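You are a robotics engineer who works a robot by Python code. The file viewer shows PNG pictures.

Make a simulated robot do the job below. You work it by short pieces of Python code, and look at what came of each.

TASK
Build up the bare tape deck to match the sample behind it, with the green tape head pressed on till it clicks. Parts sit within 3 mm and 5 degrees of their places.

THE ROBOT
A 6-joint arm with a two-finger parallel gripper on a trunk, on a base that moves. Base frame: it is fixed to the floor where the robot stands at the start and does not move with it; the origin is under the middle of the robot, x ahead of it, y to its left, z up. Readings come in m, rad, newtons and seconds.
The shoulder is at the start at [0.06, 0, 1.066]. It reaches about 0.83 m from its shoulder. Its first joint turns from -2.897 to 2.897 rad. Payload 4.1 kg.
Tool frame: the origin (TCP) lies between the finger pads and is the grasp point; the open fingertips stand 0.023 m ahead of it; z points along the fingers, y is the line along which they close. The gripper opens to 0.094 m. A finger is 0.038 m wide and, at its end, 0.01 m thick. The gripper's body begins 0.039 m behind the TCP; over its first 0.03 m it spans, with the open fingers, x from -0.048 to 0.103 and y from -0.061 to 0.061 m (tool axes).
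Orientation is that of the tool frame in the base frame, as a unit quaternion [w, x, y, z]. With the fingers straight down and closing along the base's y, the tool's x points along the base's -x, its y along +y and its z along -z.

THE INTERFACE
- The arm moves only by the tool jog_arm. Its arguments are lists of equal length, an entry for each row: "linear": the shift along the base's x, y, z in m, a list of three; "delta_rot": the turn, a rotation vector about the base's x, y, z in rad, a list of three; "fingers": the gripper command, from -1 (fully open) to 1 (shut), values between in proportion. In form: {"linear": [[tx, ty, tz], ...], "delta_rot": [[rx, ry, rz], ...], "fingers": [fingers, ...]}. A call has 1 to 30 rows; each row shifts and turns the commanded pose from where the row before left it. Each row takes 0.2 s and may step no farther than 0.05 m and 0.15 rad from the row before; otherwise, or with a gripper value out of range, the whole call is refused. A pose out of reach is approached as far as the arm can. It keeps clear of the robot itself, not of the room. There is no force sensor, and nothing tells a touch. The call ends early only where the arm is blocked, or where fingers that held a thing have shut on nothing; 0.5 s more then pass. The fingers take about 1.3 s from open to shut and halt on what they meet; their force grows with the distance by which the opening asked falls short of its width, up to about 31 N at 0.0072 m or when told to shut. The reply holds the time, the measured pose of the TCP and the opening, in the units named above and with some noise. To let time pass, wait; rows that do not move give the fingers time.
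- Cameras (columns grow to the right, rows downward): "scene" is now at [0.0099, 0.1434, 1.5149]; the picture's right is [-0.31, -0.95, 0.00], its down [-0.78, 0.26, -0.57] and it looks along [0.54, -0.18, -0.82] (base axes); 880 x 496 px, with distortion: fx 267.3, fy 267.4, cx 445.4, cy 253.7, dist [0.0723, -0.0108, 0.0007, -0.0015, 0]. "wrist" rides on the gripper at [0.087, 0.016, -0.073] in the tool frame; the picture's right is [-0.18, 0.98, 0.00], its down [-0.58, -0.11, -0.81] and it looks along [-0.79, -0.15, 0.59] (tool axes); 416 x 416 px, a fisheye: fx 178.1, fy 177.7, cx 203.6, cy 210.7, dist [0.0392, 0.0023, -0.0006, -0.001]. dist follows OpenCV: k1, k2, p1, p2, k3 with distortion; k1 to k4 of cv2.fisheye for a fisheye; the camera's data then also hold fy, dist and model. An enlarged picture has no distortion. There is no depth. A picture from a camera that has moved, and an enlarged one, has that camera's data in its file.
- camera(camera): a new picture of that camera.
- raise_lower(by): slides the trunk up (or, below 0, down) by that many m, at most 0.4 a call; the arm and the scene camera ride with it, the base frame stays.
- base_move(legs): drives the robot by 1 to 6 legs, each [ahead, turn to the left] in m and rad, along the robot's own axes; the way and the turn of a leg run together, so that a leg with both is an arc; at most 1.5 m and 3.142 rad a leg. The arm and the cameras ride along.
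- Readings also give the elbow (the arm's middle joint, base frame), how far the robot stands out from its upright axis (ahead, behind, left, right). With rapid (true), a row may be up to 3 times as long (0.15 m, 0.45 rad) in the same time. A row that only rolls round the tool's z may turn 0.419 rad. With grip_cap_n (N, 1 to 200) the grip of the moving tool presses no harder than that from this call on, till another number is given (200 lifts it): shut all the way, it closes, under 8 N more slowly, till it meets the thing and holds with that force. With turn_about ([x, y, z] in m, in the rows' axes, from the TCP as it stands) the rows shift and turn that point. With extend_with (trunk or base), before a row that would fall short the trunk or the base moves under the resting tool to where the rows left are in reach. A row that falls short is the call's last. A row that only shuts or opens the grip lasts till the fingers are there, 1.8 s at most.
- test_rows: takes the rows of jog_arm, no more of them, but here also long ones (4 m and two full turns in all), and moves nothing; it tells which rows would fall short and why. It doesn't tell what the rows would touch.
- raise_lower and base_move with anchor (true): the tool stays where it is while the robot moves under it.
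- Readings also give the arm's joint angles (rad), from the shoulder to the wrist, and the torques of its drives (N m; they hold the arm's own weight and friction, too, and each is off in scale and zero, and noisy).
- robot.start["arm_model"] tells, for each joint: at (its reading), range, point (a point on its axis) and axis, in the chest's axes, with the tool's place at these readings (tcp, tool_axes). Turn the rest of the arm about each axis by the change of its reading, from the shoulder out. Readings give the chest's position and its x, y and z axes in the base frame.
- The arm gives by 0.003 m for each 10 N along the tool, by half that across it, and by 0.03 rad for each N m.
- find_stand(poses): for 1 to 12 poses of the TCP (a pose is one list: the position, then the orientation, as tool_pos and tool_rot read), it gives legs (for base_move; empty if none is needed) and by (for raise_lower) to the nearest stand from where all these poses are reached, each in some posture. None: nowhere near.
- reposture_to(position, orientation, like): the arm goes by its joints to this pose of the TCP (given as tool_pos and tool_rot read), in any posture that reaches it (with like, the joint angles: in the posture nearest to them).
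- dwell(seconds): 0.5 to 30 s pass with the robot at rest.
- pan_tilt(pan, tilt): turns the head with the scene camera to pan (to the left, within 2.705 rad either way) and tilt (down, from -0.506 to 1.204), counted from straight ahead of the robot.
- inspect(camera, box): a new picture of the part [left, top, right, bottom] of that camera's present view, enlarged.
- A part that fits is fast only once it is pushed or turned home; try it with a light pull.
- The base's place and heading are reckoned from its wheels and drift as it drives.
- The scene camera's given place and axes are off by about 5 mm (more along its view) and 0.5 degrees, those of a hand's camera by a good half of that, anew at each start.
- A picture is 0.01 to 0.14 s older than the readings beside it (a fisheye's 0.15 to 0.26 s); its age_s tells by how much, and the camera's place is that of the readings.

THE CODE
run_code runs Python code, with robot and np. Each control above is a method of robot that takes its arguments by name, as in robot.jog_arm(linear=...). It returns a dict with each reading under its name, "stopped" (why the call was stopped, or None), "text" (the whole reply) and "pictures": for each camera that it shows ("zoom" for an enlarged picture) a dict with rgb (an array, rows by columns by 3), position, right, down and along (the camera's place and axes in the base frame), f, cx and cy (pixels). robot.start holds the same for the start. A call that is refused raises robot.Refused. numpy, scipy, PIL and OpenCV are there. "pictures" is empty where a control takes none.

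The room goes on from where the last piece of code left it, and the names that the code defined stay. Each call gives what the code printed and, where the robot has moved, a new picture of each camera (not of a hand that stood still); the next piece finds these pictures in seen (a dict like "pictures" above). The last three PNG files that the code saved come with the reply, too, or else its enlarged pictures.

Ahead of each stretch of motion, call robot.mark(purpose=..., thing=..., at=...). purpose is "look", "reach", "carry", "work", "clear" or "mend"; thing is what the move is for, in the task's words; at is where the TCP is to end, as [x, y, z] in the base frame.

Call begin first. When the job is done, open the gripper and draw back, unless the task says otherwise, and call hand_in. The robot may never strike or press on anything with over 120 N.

Request:
begin()

```text
The code runs in /workdir/runs/start0.
time_s: 0.0
tool_pos: [0.4056, 0.1384, 1.1632]
tool_rot: [0.0, 0.0, 1.0, -0.001]
finger_gap: 0.0939
joint angles: [-0.384, 0.003, 0.0, 1.787, 0.0, 1.351, 0.384]
joint torques: [0.36, -9.3, -0.17, -7.5, 0.01, 0.01, 0.01]
elbow: [0.0939, 0.0165, 1.3785]
trunk travel left (down, up): [-0.496, 0.094]
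robot x, y, heading: [-0.0016, -0.0025, 0.003]
stands out: [0.455, 0.255, 0.273, 0.268]
chest position: [-0.0013, 0.0, 1.0653]
chest axes: [[1.0, 0.0, 0.0], [0.0, 1.0, -0.0001], [0.0, 0.0001, 1.0]]
head pan, tilt: [-0.319, 0.967]
at 0 s; pictures: scene, wrist
```

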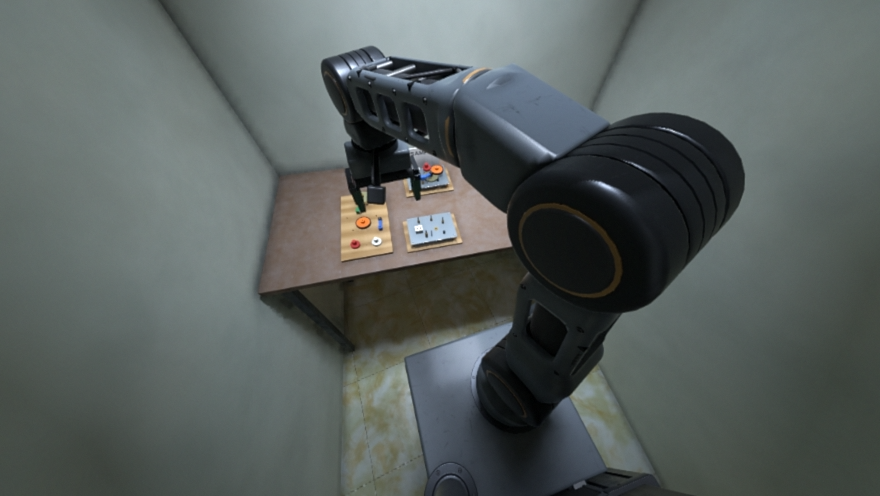

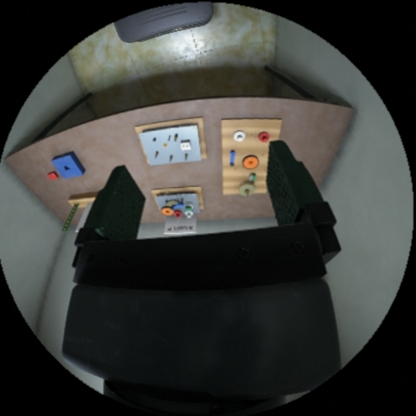

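```python
print(robot.start.keys())
print(robot.start['arm_model'])
for k,v in robot.start['pictures'].items():
    print(k,{a:b for a,b in v.items() if a!='rgb'})
r1=robot.inspect(camera='scene',box=[330,140,480,270])
r2=robot.inspect(camera='wrist',box=[125,105,290,245])
r3=robot.inspect(camera='scene',box=[390,140,470,205])
for r in (r1,r2,r3):
    print(r['text']); print({a:(b if a!='rgb' else b.shape) for a,b in r['pictures']['zoom'].items()})
```

```text
dict_keys(['stopped', 'text', 'time_s', 'tool_pos', 'tool_rot', 'finger_gap', 'joint angles', 'joint torques', 'elbow', 'trunk travel left (down, up)', 'robot x, y, heading', 'stands out', 'chest position', 'chest axes', 'head pan, tilt', 'pictures', 'arm_model'])
{'at': [-0.3838, 0.00279, 0.0, 1.78757, 0.0, 1.35123, 0.3838], 'range': [[-2.86234, 2.86234], [-1.46608, 2.05949], [0.0, 0.0], [0.03491, 2.56563], [-2.86234, 2.86234], [-2.00713, 2.00713], [-3.00197, 3.00197]], 'point': [[0.06, -0.0001, -0.1608], [0.06, -0.0001, 0.0001], [0.0603, 0.0, 0.0937], [0.0944, 0.0138, 0.3121], [0.1993, 0.0561, 0.324], [0.4066, 0.1398, 0.2741], [0.4066, 0.1398, 0.2041]], 'axis': [[0.0, 0.0001, -1.0], [-0.3744, 0.9273, 0.0001], [0.0, 0.0, 0.0], [-0.3744, 0.9273, 0.0001], [0.905, 0.3654, -0.2178], [-0.3744, 0.9273, 0.0], [0.0, 0.0, -1.0]], 'slides': [False, False, False, False, False, False, False], 'tcp': [0.4066, 0.1398, 0.0971], 'tool_axes': [[-1.0, 0.0, 0.0], [0.0, 1.0, 0.0], [0.0, 0.0, -1.0]]}
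scene {'position': array([0.0099, 0.1434, 1.5149]), 'right': array([-3.142e-01, -9.494e-01,  1.000e-04]), 'down': array([-0.7814,  0.2585, -0.568 ]), 'along': array([ 0.5392, -0.1785, -0.823 ]), 'f': 267.3, 'cx': 445.4, 'cy': 253.7, 'fy': 267.4, 'dist': array([ 0.0723, -0.0108,  0.0007, -0.0015,  0.    ]), 'model': 'radial', 'age_s': 0.044}
wrist {'position': array([0.3184, 0.1568, 1.2379]), 'right': array([1.847e-01, 9.828e-01, 1.000e-04]), 'down': array([ 0.5824, -0.1096,  0.8055]), 'along': array([ 0.7916, -0.1488, -0.5926]), 'f': 178.1, 'cx': 203.6, 'cy': 210.7, 'fy': 177.7, 'dist': array([ 0.0392,  0.0023, -0.0006, -0.001 ]), 'model': 'fisheye', 'age_s': 0.175}
3.87 times; it has an f, cx and cy of its own
{'position': array([0.0099, 0.1434, 1.5149]), 'right': array([-3.142e-01, -9.494e-01,  1.000e-04]), 'down': array([-0.7814,  0.2585, -0.568 ]), 'along': array([ 0.5392, -0.1785, -0.823 ]), 'f': 1034.3, 'cx': 592.9, 'cy': 434.3, 'age_s': 0.044, 'rgb': (497, 880, 3)}
2.09 times; it has an f, cx and cy of its own
{'position': array([0.3184, 0.1568, 1.2379]), 'right': array([1.847e-01, 9.828e-01, 1.000e-04]), 'down': array([ 0.5824, -0.1096,  0.8055]), 'along': array([ 0.7916, -0.1488, -0.5926]), 'f': 372.1, 'cx': 196.4, 'cy': 303.2, 'age_s': 0.175, 'rgb': (416, 416, 3)}
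7.78 times; it has an f, cx and cy of its own
{'position': array([0.0099, 0.1434, 1.5149]), 'right': array([-3.142e-01, -9.494e-01,  1.000e-04]), 'down': array([-0.7814,  0.2585, -0.568 ]), 'along': array([ 0.5392, -0.1785, -0.823 ]), 'f': 2079.9, 'cx': 558.7, 'cy': 874.1, 'age_s': 0.044, 'rgb': (497, 880, 3)}
at 0 s; pictures: 002_zoom.png, 003_zoom.png, 004_zoom.png
```

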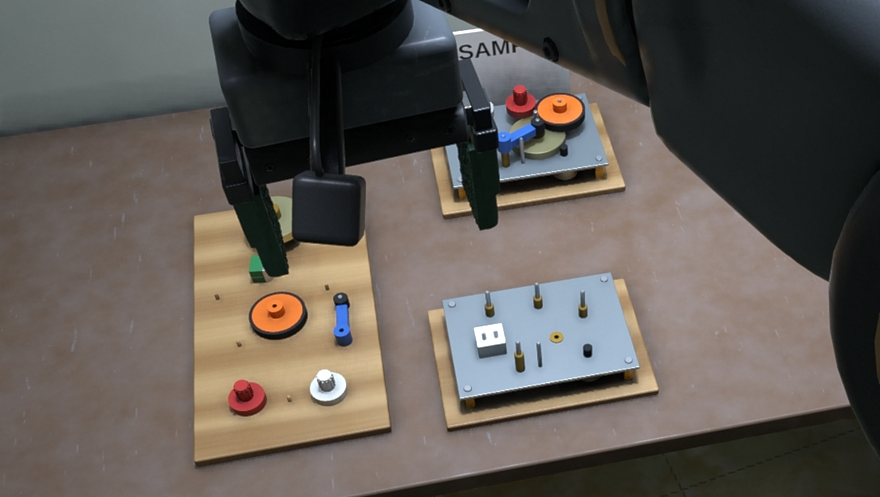

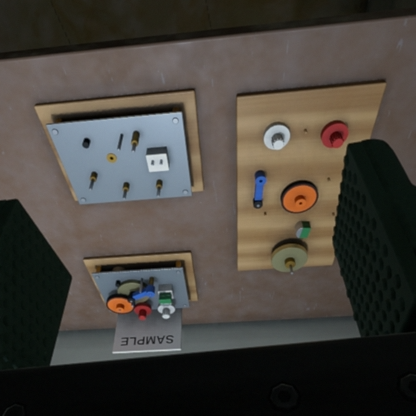

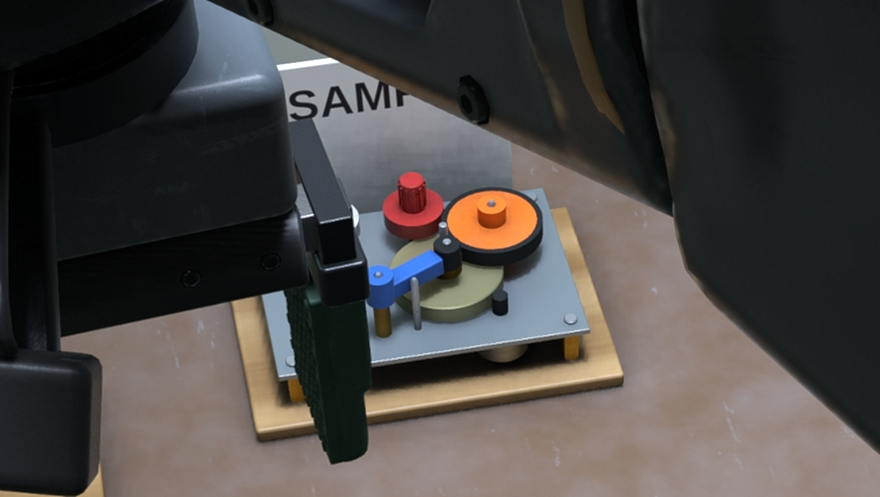

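```python
import cv2
from PIL import Image, ImageDraw
P={}
def zoom(cam,box,name):
    r=robot.inspect(camera=cam,box=[int(b) for b in box]); p=r['pictures']['zoom']; P[name]=p; return p
def save(p,name,s=1):
    im=Image.fromarray(p['rgb'] if isinstance(p,dict) else p)
    if s!=1: im=im.resize((int(im.width*s),int(im.height*s)),Image.BICUBIC)
    im.save(name+'.png')
zoom('scene',[398,208,474,254],'s_deck');save(P['s_deck'],'s_deck',1.5)
zoom('scene',[330,215,400,255],'s_b1');save(P['s_b1'],'s_b1',1.5)
zoom('scene',[330,190,400,230],'s_b2');save(P['s_b2'],'s_b2',1.5)
```

```text
at 0 s; pictures: s_deck.png, s_b1.png, s_b2.png
```

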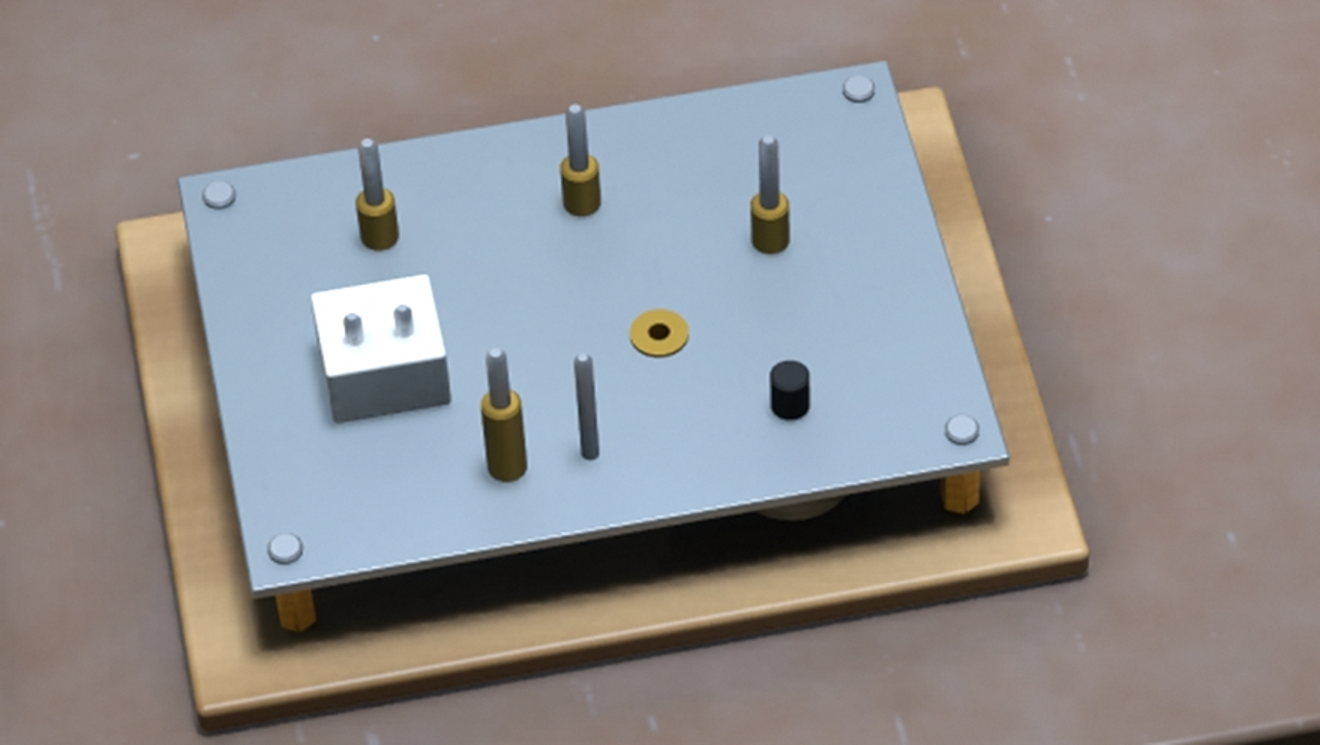

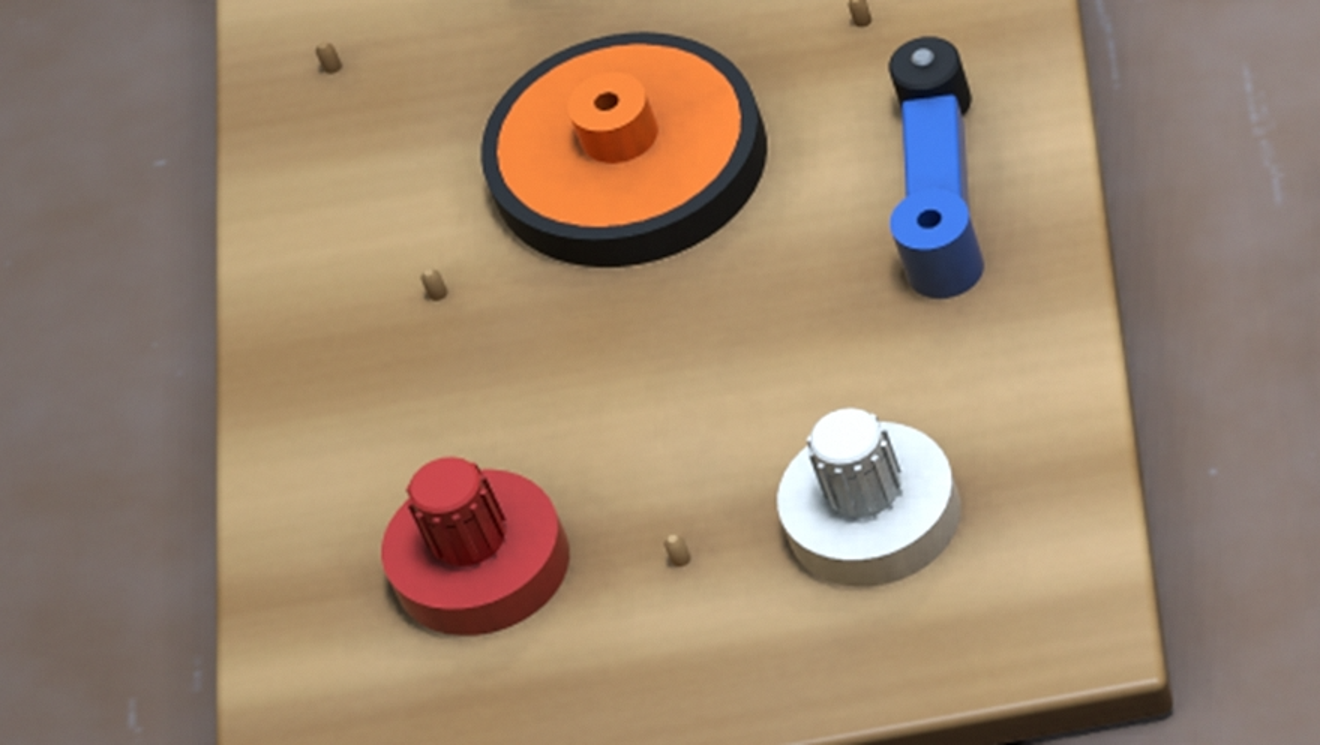

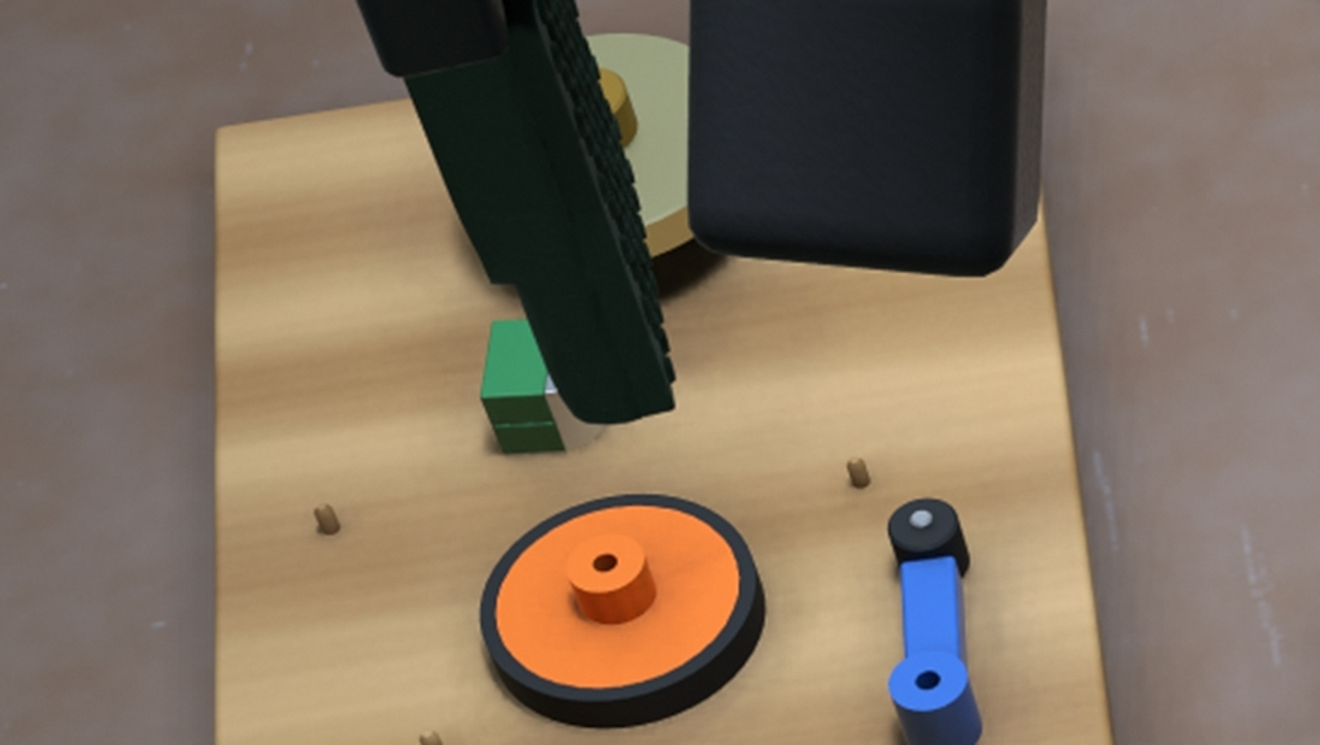

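```python
zoom('wrist',[135,110,210,175],'w_deck');save(P['w_deck'],'w_deck',2)
zoom('wrist',[150,175,210,235],'w_samp');save(P['w_samp'],'w_samp',2)
zoom('wrist',[215,125,285,200],'w_b');save(P['w_b'],'w_b',2)
```

```text
at 0 s; pictures: w_deck.png, w_samp.png, w_b.png
```

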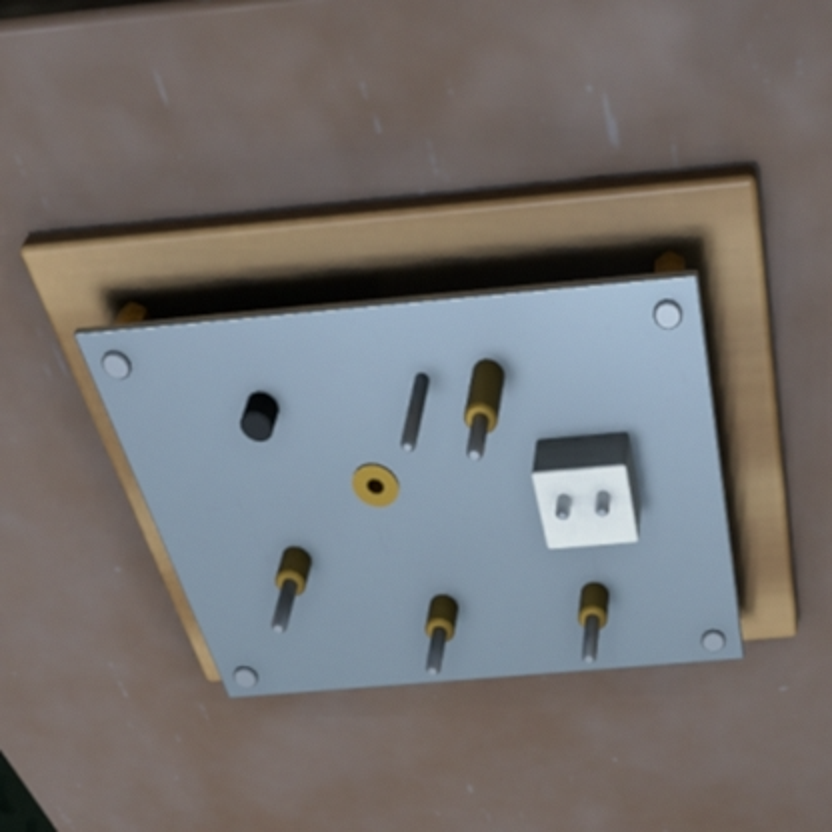

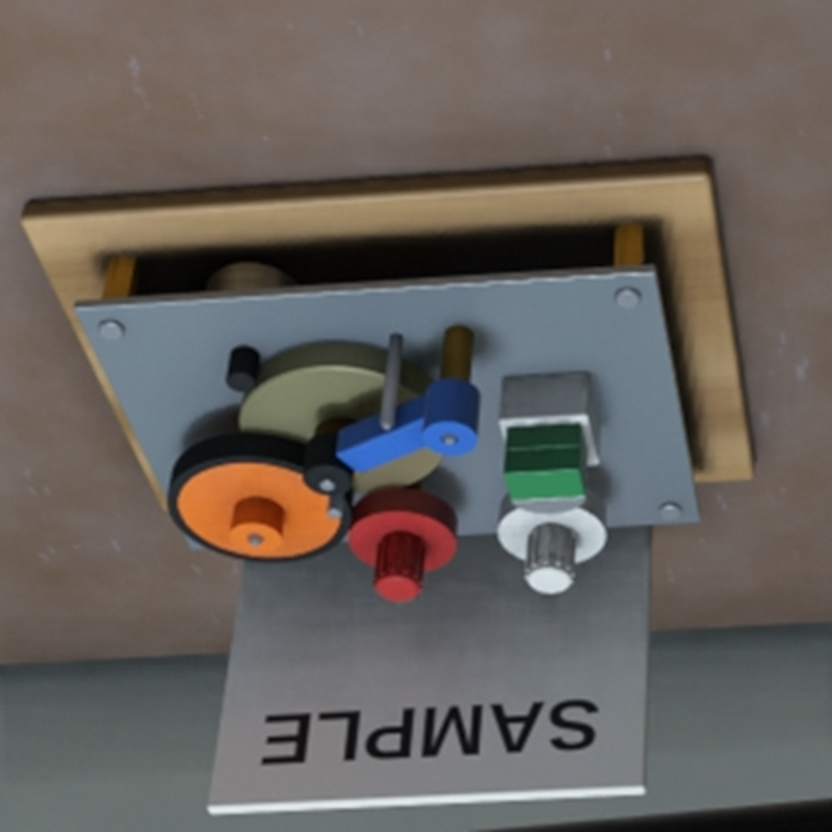

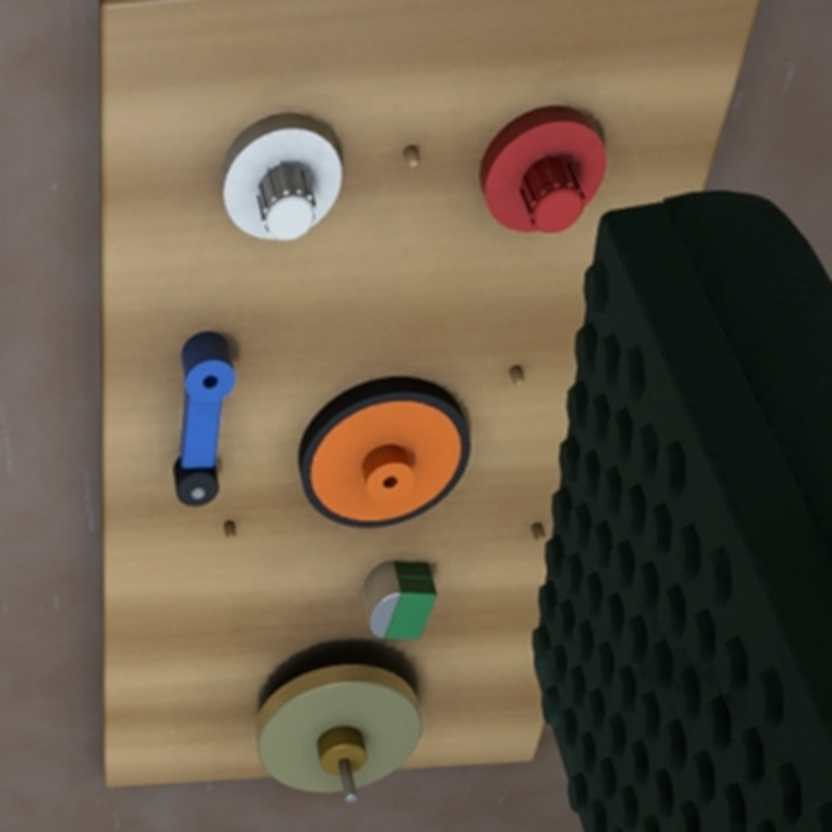

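```python
from scipy.spatial.transform import Rotation as Rot
from scipy.optimize import least_squares
np.set_printoptions(precision=4,suppress=True,linewidth=160)
def ray(p,uv):
    d=p['right']*(uv[0]-p['cx'])/p['f']+p['down']*(uv[1]-p['cy'])/p['f']+p['along']
    return np.array(p['position']),d/np.linalg.norm(d)
def tri(rays):
    A=np.zeros((3,3));b=np.zeros(3)
    for o,d in rays:
        M=np.eye(3)-np.outer(d,d);A+=M;b+=M@o
    X=np.linalg.solve(A,b)
    return X,[np.linalg.norm(np.cross(X-o,d)) for o,d in rays]
def un(uv,s): return ((uv[0]+.5)/s-.5,(uv[1]+.5)/s-.5)
sd=dict(rBL=(219,193),rBR=(858,87),rFL=(285,547),rFR=(962,428),cBL=(180,179),cBR=(885,62),cFL=(253,591),cFR=(1008,457),pW=(367,144),pR=(575,109),pO=(768,141),pL=(497,354),pS=(583,358),h1=(352,318),h2=(403,310),bush=(659,331))
wd=dict(rFR=(116,365),rFL=(667,314),rBR=(245,677),rBL=(713,641),cFR=(76,333),cFL=(696,274),cBR=(230,697),cBL=(742,657),pW=(589,657),pR=(433,669),pO=(279,627),pL=(475,454),pS=(408,446),h1=(602,511),h2=(563,514),bush=(375,486))
for k in sd:
    print(k,*tri([ray(P['s_deck'],un(sd[k],1.5)),ray(P['w_deck'],un(wd[k],2))]))
sb=dict(W=(846,435),R=(445,484),O=(607,101),L=(929,218),Lr=(922,57),g1=(675,540),g2=(430,275),g3=(326,48))
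wb=dict(W=(290,218),R=(558,211),O=(390,482),L=(210,381),Lr=(198,493),g1=(412,160),g2=(518,377),g3=(539,534))
for k in sb:
    print(k,*tri([ray(P['s_b1'],un(sb[k],1.5)),ray(P['w_b'],un(wb[k],2))]))
for k in P: print(k,P[k]['f'],P[k]['cx'],P[k]['cy'],P[k]['position'])
r=robot.inspect(camera='wrist',box=[225,165,270,205]);print(r['text'],r.keys()); P['w_fly']=r['pictures']['zoom'];save(P['w_fly'],'w_fly',2)
r=robot.camera(camera='wrist');print(r['text'],r.keys(),{a:b for a,b in r['pictures']['wrist'].items() if a!='rgb'})
zoom('wrist',[156,186,200,222],'w_samp2');save(P['w_samp2'],'w_samp2',2.5)
zoom('scene',[400,158,460,198],'s_samp');save(P['s_samp'],'s_samp',1.5)
```

```text
rBL [0.6206 0.0777 0.8337] [np.float64(0.009142982742766077), np.float64(0.009142982742766063)]
rBR [ 0.6276 -0.0693  0.8081] [np.float64(0.00741826258558401), np.float64(0.0074182625855841264)]
rFL [0.5134 0.0896 0.8543] [np.float64(0.008590300001009969), np.float64(0.008590300001009969)]
rFR [ 0.5176 -0.0523  0.8262] [np.float64(0.007940951309545238), np.float64(0.007940951309545217)]
cBL [0.6277 0.0845 0.8332] [np.float64(0.00917530807489848), np.float64(0.009175308074898523)]
cBR [ 0.6369 -0.0791  0.8038] [np.float64(0.007096406364369354), np.float64(0.007096406364369308)]
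cFL [0.5045 0.0982 0.856 ] [np.float64(0.0086155824587502), np.float64(0.008615582458750166)]
cFR [ 0.5089 -0.0591  0.8245] [np.float64(0.008016361238856502), np.float64(0.008016361238856552)]
pW [0.6133 0.0452 0.844 ] [np.float64(0.008614660457178099), np.float64(0.008614660457178076)]
pR [ 0.6151 -0.0011  0.8365] [np.float64(0.008105713970969127), np.float64(0.008105713970969063)]
pO [ 0.5896 -0.036   0.8417] [np.float64(0.007584346867677301), np.float64(0.00758434686767726)]
pL [0.5355 0.039  0.8641] [np.float64(0.008497322131637267), np.float64(0.008497322131637343)]
pS [0.5349 0.0218 0.8569] [np.float64(0.008370682277870276), np.float64(0.008370682277870278)]
h1 [0.5604 0.0627 0.8561] [np.float64(0.008728581313625666), np.float64(0.008728581313625725)]
h2 [0.5626 0.0518 0.8515] [np.float64(0.008743792234829273), np.float64(0.008743792234829252)]
bush [ 0.5629 -0.0018  0.824 ] [np.float64(0.008361978696551198), np.float64(0.008361978696551132)]
W [0.5162 0.1899 0.9172] [np.float64(0.006313027910340085), np.float64(0.0063130279103399585)]
R [0.5198 0.2444 0.9244] [np.float64(0.0034967011049143702), np.float64(0.0034967011049144197)]
O [0.5355 0.2041 0.9787] [np.float64(0.0032559632746054783), np.float64(0.003255963274605427)]
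L [0.544  0.1705 0.9286] [np.float64(0.007000091381367993), np.float64(0.0070000913813679485)]
Lr [0.5467 0.1647 0.9606] [np.float64(0.0070585160392203404), np.float64(0.007058516039220379)]
g1 [0.5162 0.2178 0.9033] [np.float64(0.005126366071617726), np.float64(0.005126366071617947)]
g2 [0.5497 0.2384 0.9359] [np.float64(0.002324649390635588), np.float64(0.0023246493906357306)]
g3 [0.5743 0.2418 0.9597] [np.float64(3.062400668266101e-05), np.float64(3.06240066827884e-05)]
s_deck 2898.4 541.1 493.9 [0.0099 0.1434 1.5149]
s_b1 3331.8 1430.3 480.9 [0.0099 0.1434 1.5149]
s_b2 3331.8 1429.3 788.9 [0.0099 0.1434 1.5149]
w_deck 852.7 382.1 575.5 [0.3184 0.1568 1.2379]
w_samp 1186.9 372.1 248.0 [0.3184 0.1568 1.2379]
w_b 840.0 -40.4 466.5 [0.3184 0.1568 1.2379]
8.46 times; it has an f, cx and cy of its own dict_keys(['stopped', 'text', '8.46 times; it has an f, cx and cy of its own', 'pictures'])
taken dict_keys(['stopped', 'text', 'taken', 'pictures']) {'position': array([0.3184, 0.1568, 1.2379]), 'right': array([0.1847, 0.9828, 0.0001]), 'down': array([ 0.5824, -0.1096,  0.8055]), 'along': array([ 0.7916, -0.1488, -0.5926]), 'f': 178.1, 'cx': 203.6, 'cy': 210.7, 'fy': 177.7, 'dist': array([ 0.0392,  0.0023, -0.0006, -0.001 ]), 'model': 'fisheye', 'age_s': 0.175}
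at 0 s; pictures: w_fly.png, w_samp2.png, s_samp.png
```

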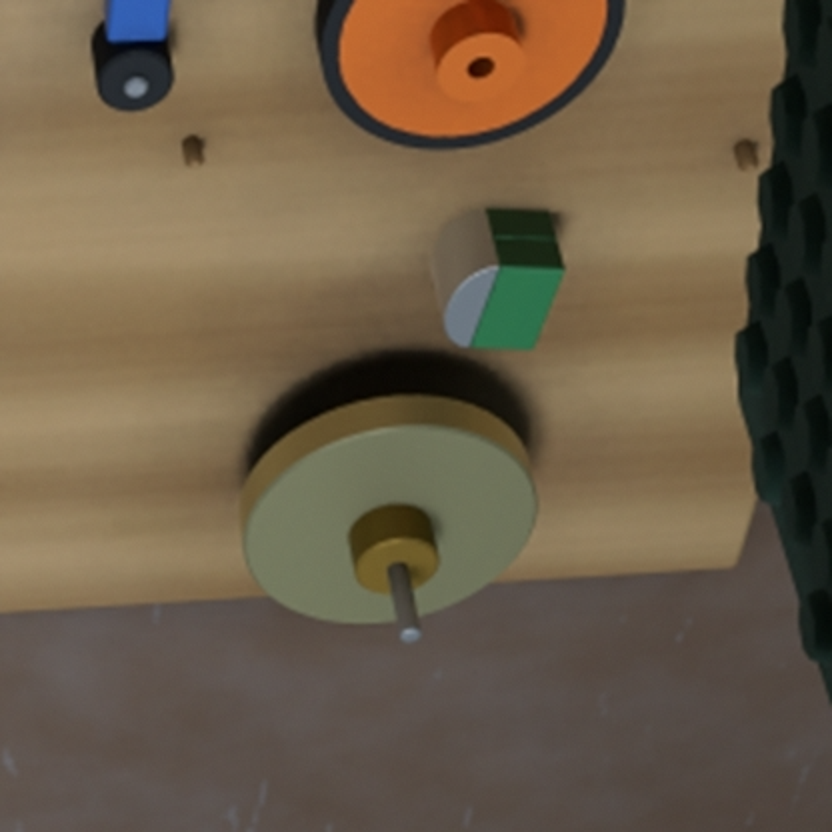

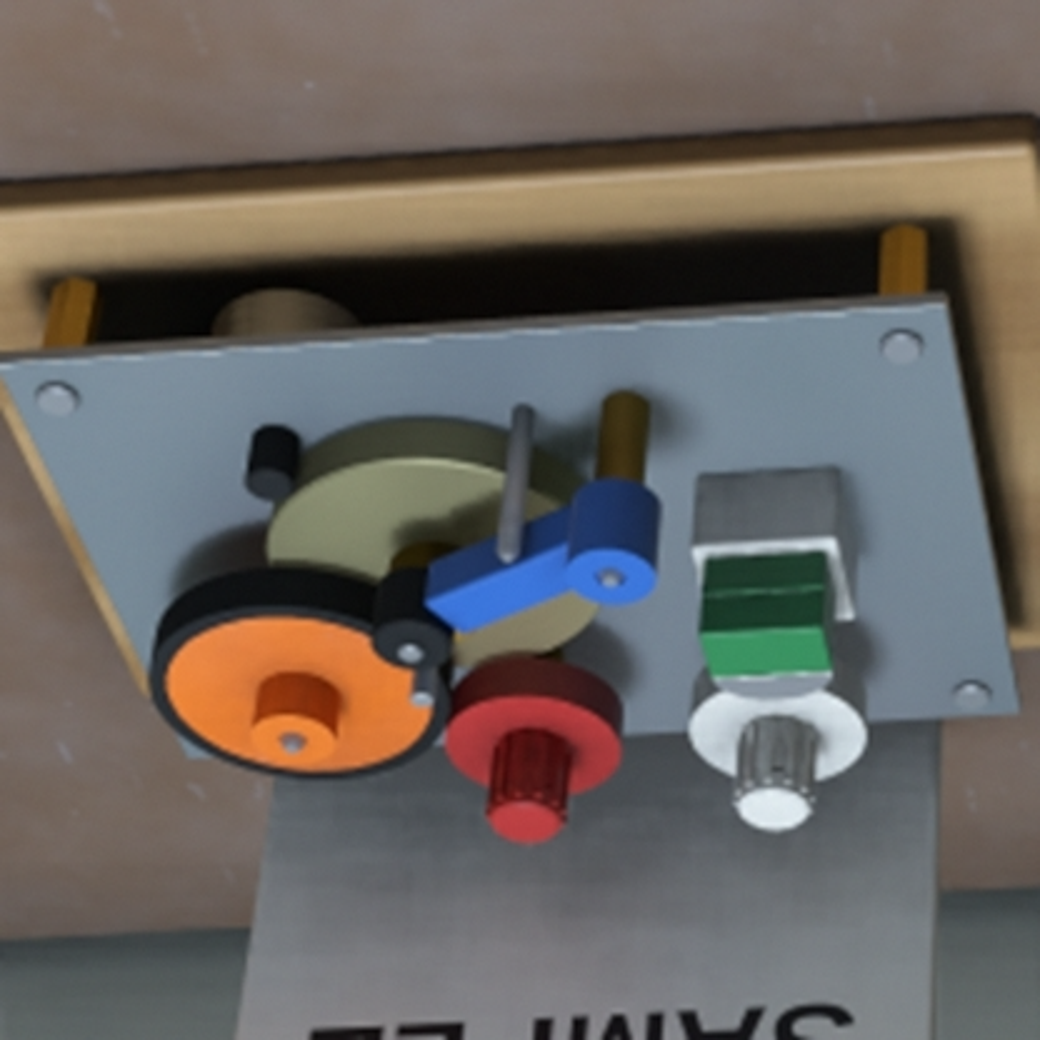

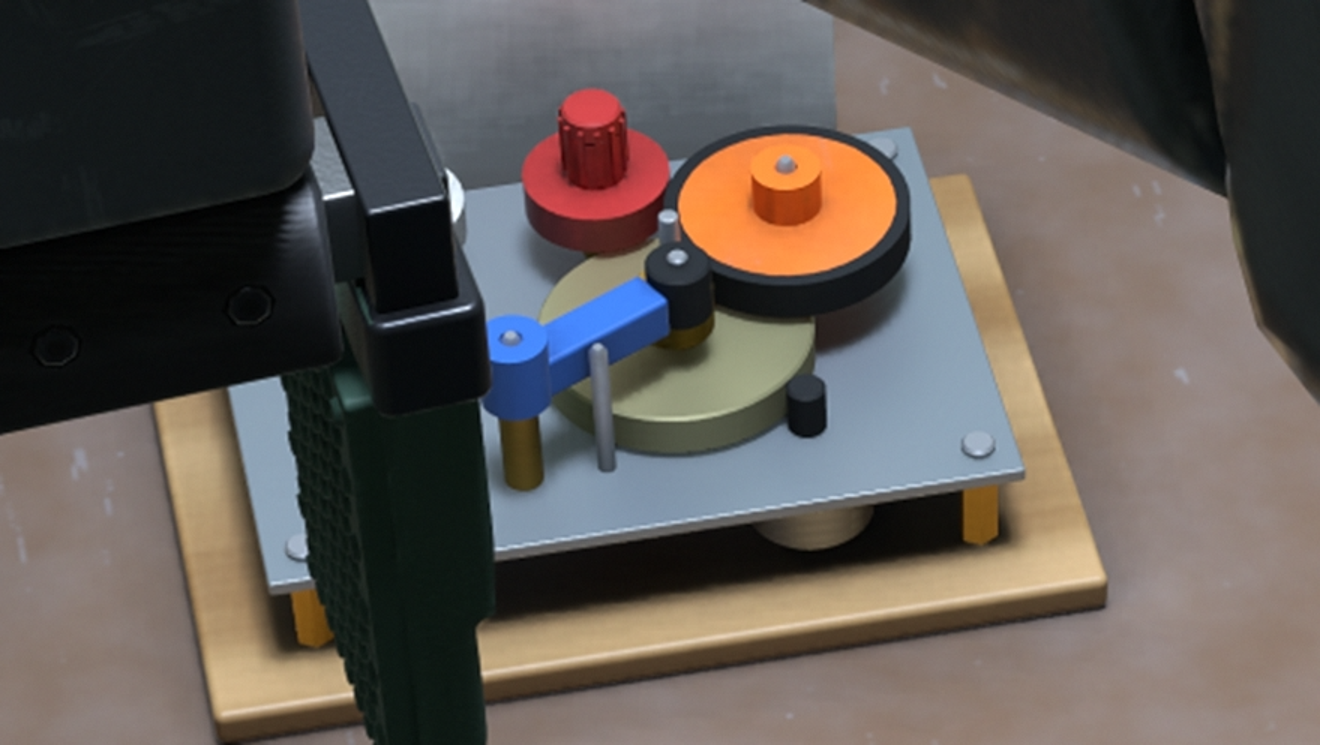

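```python
def camR(p): 
    R=np.c_[p['right'],p['down'],p['along']]
    U,S,Vt=np.linalg.svd(R); return U@Vt
def nrm(p,uv): return np.array([(uv[0]-p['cx'])/p['f'],(uv[1]-p['cy'])/p['f']])
obs=[]
for k in sd: obs+= [('s',k,nrm(P['s_deck'],un(sd[k],1.5))),('w',k,nrm(P['w_deck'],un(wd[k],2)))]
for k in sb: obs+= [('s','b'+k,nrm(P['s_b1'],un(sb[k],1.5))),('w','b'+k,nrm(P['w_b'],un(wb[k],2)))]
ss=dict(rFR=(978,443),cFR=(1024,470),cFL=(272,585),pO=(786,161),pL=(511,337),Lr=(677,256),cap=(668,216))
ws=dict(rFR=(111,330),cFR=(76,305),cFL=(654,269),pO=(255,541),pL=(449,440),Lr=(327,486),cap=(335,513))
for k in ss: obs+= [('s','S'+k,nrm(P['s_samp'],un(ss[k],1.5))),('w','S'+k,nrm(P['w_samp'],un(ws[k],2)))]
names=sorted({o[1] for o in obs})
Rs,Rw=camR(P['s_deck']),camR(P['w_deck']);cs,cw=P['s_deck']['position'],P['w_deck']['position']
X0=[]
for n in names:
    m=[o[2] for o in obs if o[1]==n and o[0]=='w'][0]; d=Rw@np.r_[m,1]; X0.append(cw+d*(0.82-cw[2])/d[2])
def res(x):
    X=dict(zip(names,x[12:].reshape(-1,3)))
    cam={'s':(Rot.from_rotvec(x[0:3]).as_matrix()@Rs,cs+x[3:6]),'w':(Rot.from_rotvec(x[6:9]).as_matrix()@Rw,cw+x[9:12])}
    r=[x[0:3]/0.009,x[3:6]/0.005,x[6:9]/0.005,x[9:12]/0.003]
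    for c,n,m in obs:
        R,o=cam[c];q=R.T@(X[n]-o); r.append((q[:2]/q[2]-m)/(0.0003 if c=='s' else 0.0007))
    for g in (['rBL','rBR','rFL','rFR','SrFR'],['cBL','cBR','cFL','cFR','ScFR','ScFL'],['bg1','bg2','bg3'],['bW','bR'],['pO','SpO'],['pL','SpL'],['h1','h2'],['pW','pR']):
        z=np.array([X[n][2] for n in g]); r.append((z-z.mean())/0.0002)
    return np.concatenate(r)
s=least_squares(res,np.r_[np.zeros(12),np.ravel(X0)],x_scale=0.01)
C=np.linalg.inv(s.jac.T@s.jac);sdv=np.sqrt(np.diag(C))
print(s.cost,s.x[:12],sdv[:12])
for i,n in enumerate(names): print(n,s.x[12+3*i:15+3*i],sdv[12+3*i:15+3*i])
Rw2=Rot.from_rotvec(s.x[6:9]).as_matrix()@Rw;cw2=cw+s.x[9:12]
for z in (0.78,0.80,0.82,0.84):
    d=Rw2@np.r_[nrm(P['w_fly'],un((397,565),2)),1]; print('fly hub',cw2+d*(z-cw2[2])/d[2])
print(robot.test_rows(linear=[[0.3,0.1,-0.3]],delta_rot=[[0,0,0]],fingers=[-1]))
zoom('scene',[240,130,640,400],'s_wide');save(P['s_wide'],'s_wide',1.5)
zoom('wrist',[20,0,380,250],'w_wide');save(P['w_wide'],'w_wide',2)
```

```text
7.044752717735756 [ 0.0057  0.0042  0.0097 -0.0018  0.0047 -0.0019 -0.0009 -0.0012 -0.0015  0.0007 -0.0017  0.0007] [0.004  0.0037 0.0043 0.0042 0.003  0.004  0.0038 0.0037 0.0043 0.0028 0.0026 0.0028]
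SLr [ 0.7788 -0.0411  0.8769] [0.0089 0.0048 0.0072]
ScFL [0.7526 0.0493 0.8414] [0.0082 0.0041 0.0072]
ScFR [ 0.7388 -0.0985  0.8414] [0.0081 0.0053 0.0072]
Scap [ 0.7894 -0.0425  0.8779] [0.0091 0.0049 0.0073]
SpL [ 0.7665 -0.0049  0.8764] [0.0085 0.0044 0.0069]
SpO [ 0.8054 -0.0709  0.872 ] [0.009  0.0051 0.007 ]
SrFR [ 0.7462 -0.0915  0.8441] [0.0082 0.0052 0.0072]
bL [0.6168 0.1812 0.8358] [0.0068 0.0035 0.0081]
bLr [0.6606 0.1761 0.8297] [0.0082 0.0036 0.0091]
bO [0.661  0.2315 0.8366] [0.0077 0.0038 0.0085]
bR [0.576  0.2682 0.8451] [0.0058 0.0038 0.0074]
bW [0.5655 0.2025 0.8451] [0.0056 0.0035 0.0074]
bg1 [0.5655 0.2351 0.8289] [0.0056 0.0036 0.0077]
bg2 [0.637  0.2678 0.8289] [0.0066 0.004  0.0077]
bg3 [0.697  0.2795 0.8289] [0.0074 0.0042 0.0077]
bush [0.5469 0.0103 0.8436] [0.0055 0.004  0.0073]
cBL [0.6178 0.0918 0.8414] [0.0063 0.0036 0.0072]
cBR [ 0.604  -0.0561  0.8414] [0.0062 0.0046 0.0072]
cFL [0.5108 0.1024 0.8414] [0.005  0.0034 0.0072]
cFR [ 0.497  -0.0458  0.8414] [0.0049 0.0044 0.0072]
h1 [0.5523 0.07   0.8635] [0.0055 0.0035 0.0071]
h2 [0.5513 0.0602 0.8635] [0.0055 0.0036 0.0071]
pL [0.5246 0.0479 0.8764] [0.0051 0.0036 0.0069]
pO [ 0.5638 -0.0181  0.8721] [0.0056 0.0042 0.007 ]
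pR [0.5846 0.0156 0.8709] [0.0059 0.0039 0.007 ]
pS [0.5227 0.0317 0.8713] [0.0051 0.0037 0.007 ]
pW [0.5884 0.0571 0.8709] [0.0059 0.0037 0.007 ]
rBL [0.6091 0.0853 0.8441] [0.0062 0.0036 0.0072]
rBR [ 0.5965 -0.0476  0.8442] [0.0061 0.0045 0.0072]
rFL [0.5172 0.0941 0.8441] [0.005  0.0034 0.0072]
rFR [ 0.5047 -0.0389  0.8441] [0.0049 0.0043 0.0072]
fly hub [0.8479 0.229  0.78  ]
fly hub [0.8249 0.2258 0.8   ]
fly hub [0.8018 0.2225 0.82  ]
fly hub [0.7787 0.2193 0.84  ]
{'stopped': None, 'text': 'would fall short: row 1 (row 1: the arm is stretched; short by 0.05 m and 0.0 rad; no clear posture reaches the last pose from here; it does with the base 0.1 m ahead and 0.0 to the left; with extend_with the robot looks for a place from which the rows are in reach)', 'would fall short': 'row 1 (row 1: the arm is stretched; short by 0.05 m and 0.0 rad; no clear posture reaches the last pose from here; it does with the base 0.1 m ahead and 0.0 to the left; with extend_with the robot looks for a place from which the rows are in reach)', 'pictures': {}}
at 0 s; pictures: scene, wrist, s_wide.png, w_wide.png
```

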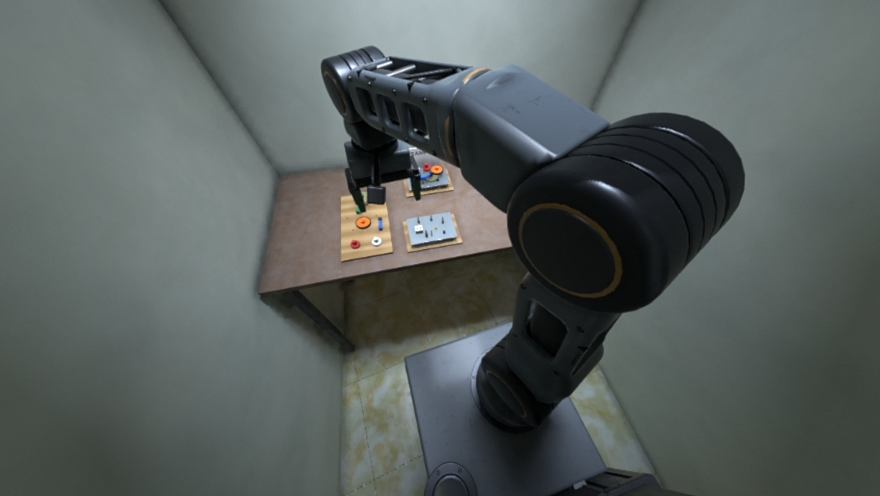

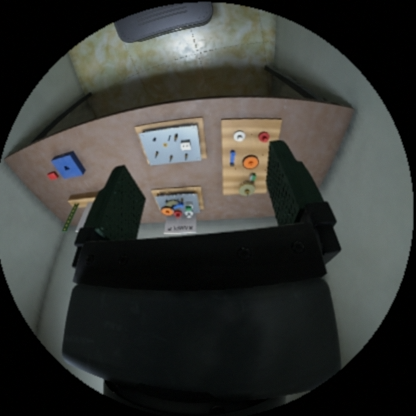

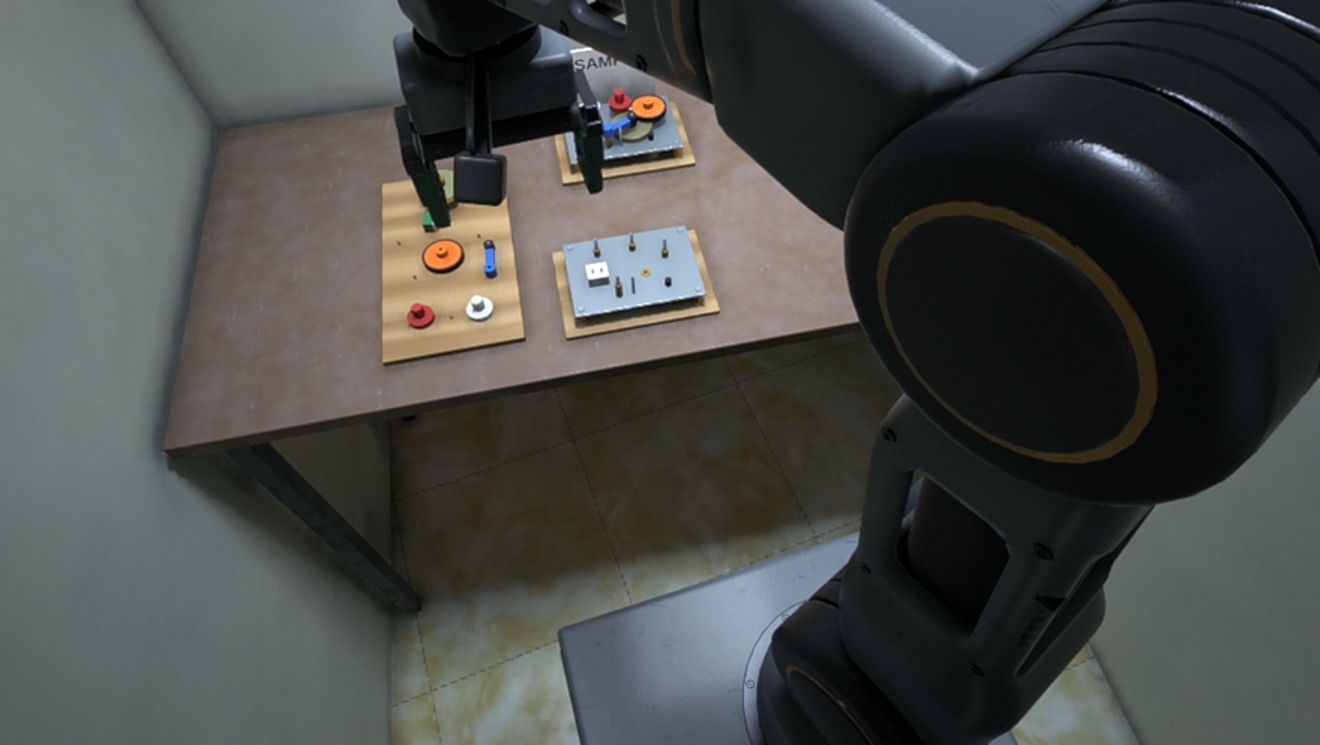

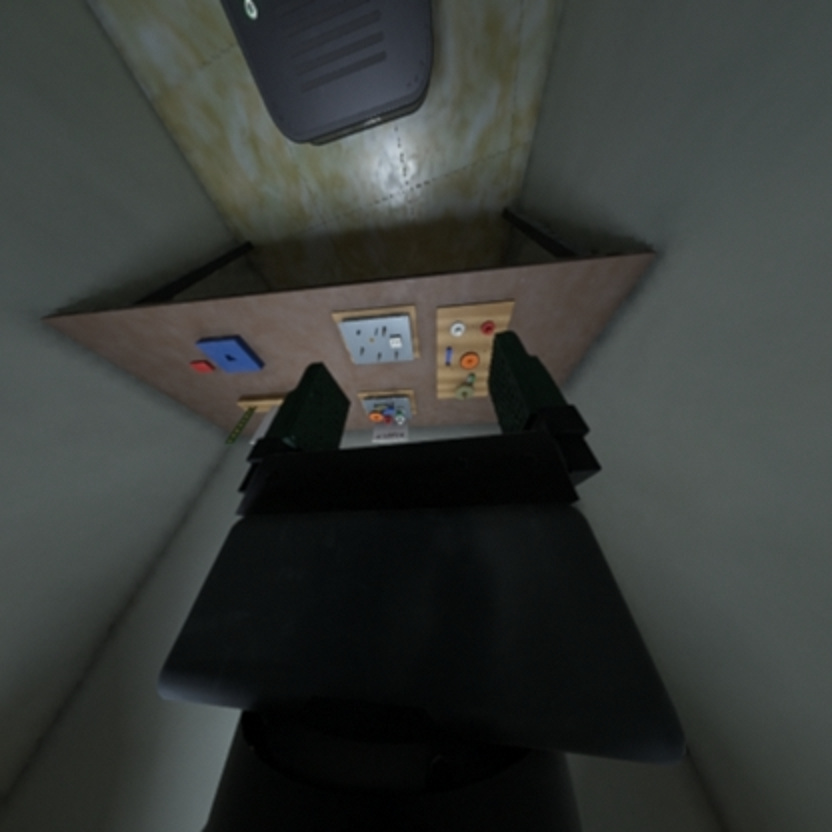

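```python
def quat(yaw):
    R=Rot.from_euler('z',yaw)*Rot.from_quat([0,1,0,0]); q=R.as_quat(); return [float(q[3]),*map(float,q[:3])]
print(robot.find_stand(poses=[[0.785,0.22,0.865]+quat(0),[0.785,0.22,0.96]+quat(0),[0.52,0.05,0.88]+quat(0),[0.52,0.05,0.88]+quat(-1.2),[0.55,0.065,0.88]+quat(1.5)]))
p=P['s_wide']
for uv,z in (((165,450),0.81),((858,322),0.81),((559,630),0.83),((559,630),0.75),((559,630),0.9)):
    o,d=ray(p,un(uv,1.5)); print(o+d*(z-o[2])/d[2])
for uv,z in (((300,142),0.3),((420,105),0.3)):
    o,d=ray(P['w_wide'],un(uv,2)); print(o+d*(z-o[2])/d[2])
zoom('wrist',[70,155,160,250],'w_f1');zoom('wrist',[250,130,345,235],'w_f2');zoom('scene',[335,150,435,220],'s_f')
def gam(a,g=0.5): return (255*(a/255.)**g).astype(np.uint8)
for k in ('w_f1','w_f2'): save(gam(P[k]['rgb']),k,2)
save(gam(P['s_f']['rgb'],.6),'s_f',1.5)
```

```text
{'stopped': None, 'text': 'legs: [[0.0, 0.588], [0.2704, 0.0], [0.0, -0.588]]\nby: 0.0', 'legs': [[0.0, 0.588], [0.2704, 0.0], [0.0, -0.588]], 'by': 0.0, 'pictures': {}}
[0.5092 0.5323 0.81  ]
[ 0.4323 -0.2237  0.81  ]
[0.1999 0.185  0.83  ]
[0.2221 0.1898 0.75  ]
[0.1805 0.1807 0.9   ]
[ 0.2416 -0.1586  0.3   ]
[0.2494 0.1801 0.3   ]
at 0 s; pictures: scene, wrist, w_f1.png, w_f2.png, s_f.png
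```

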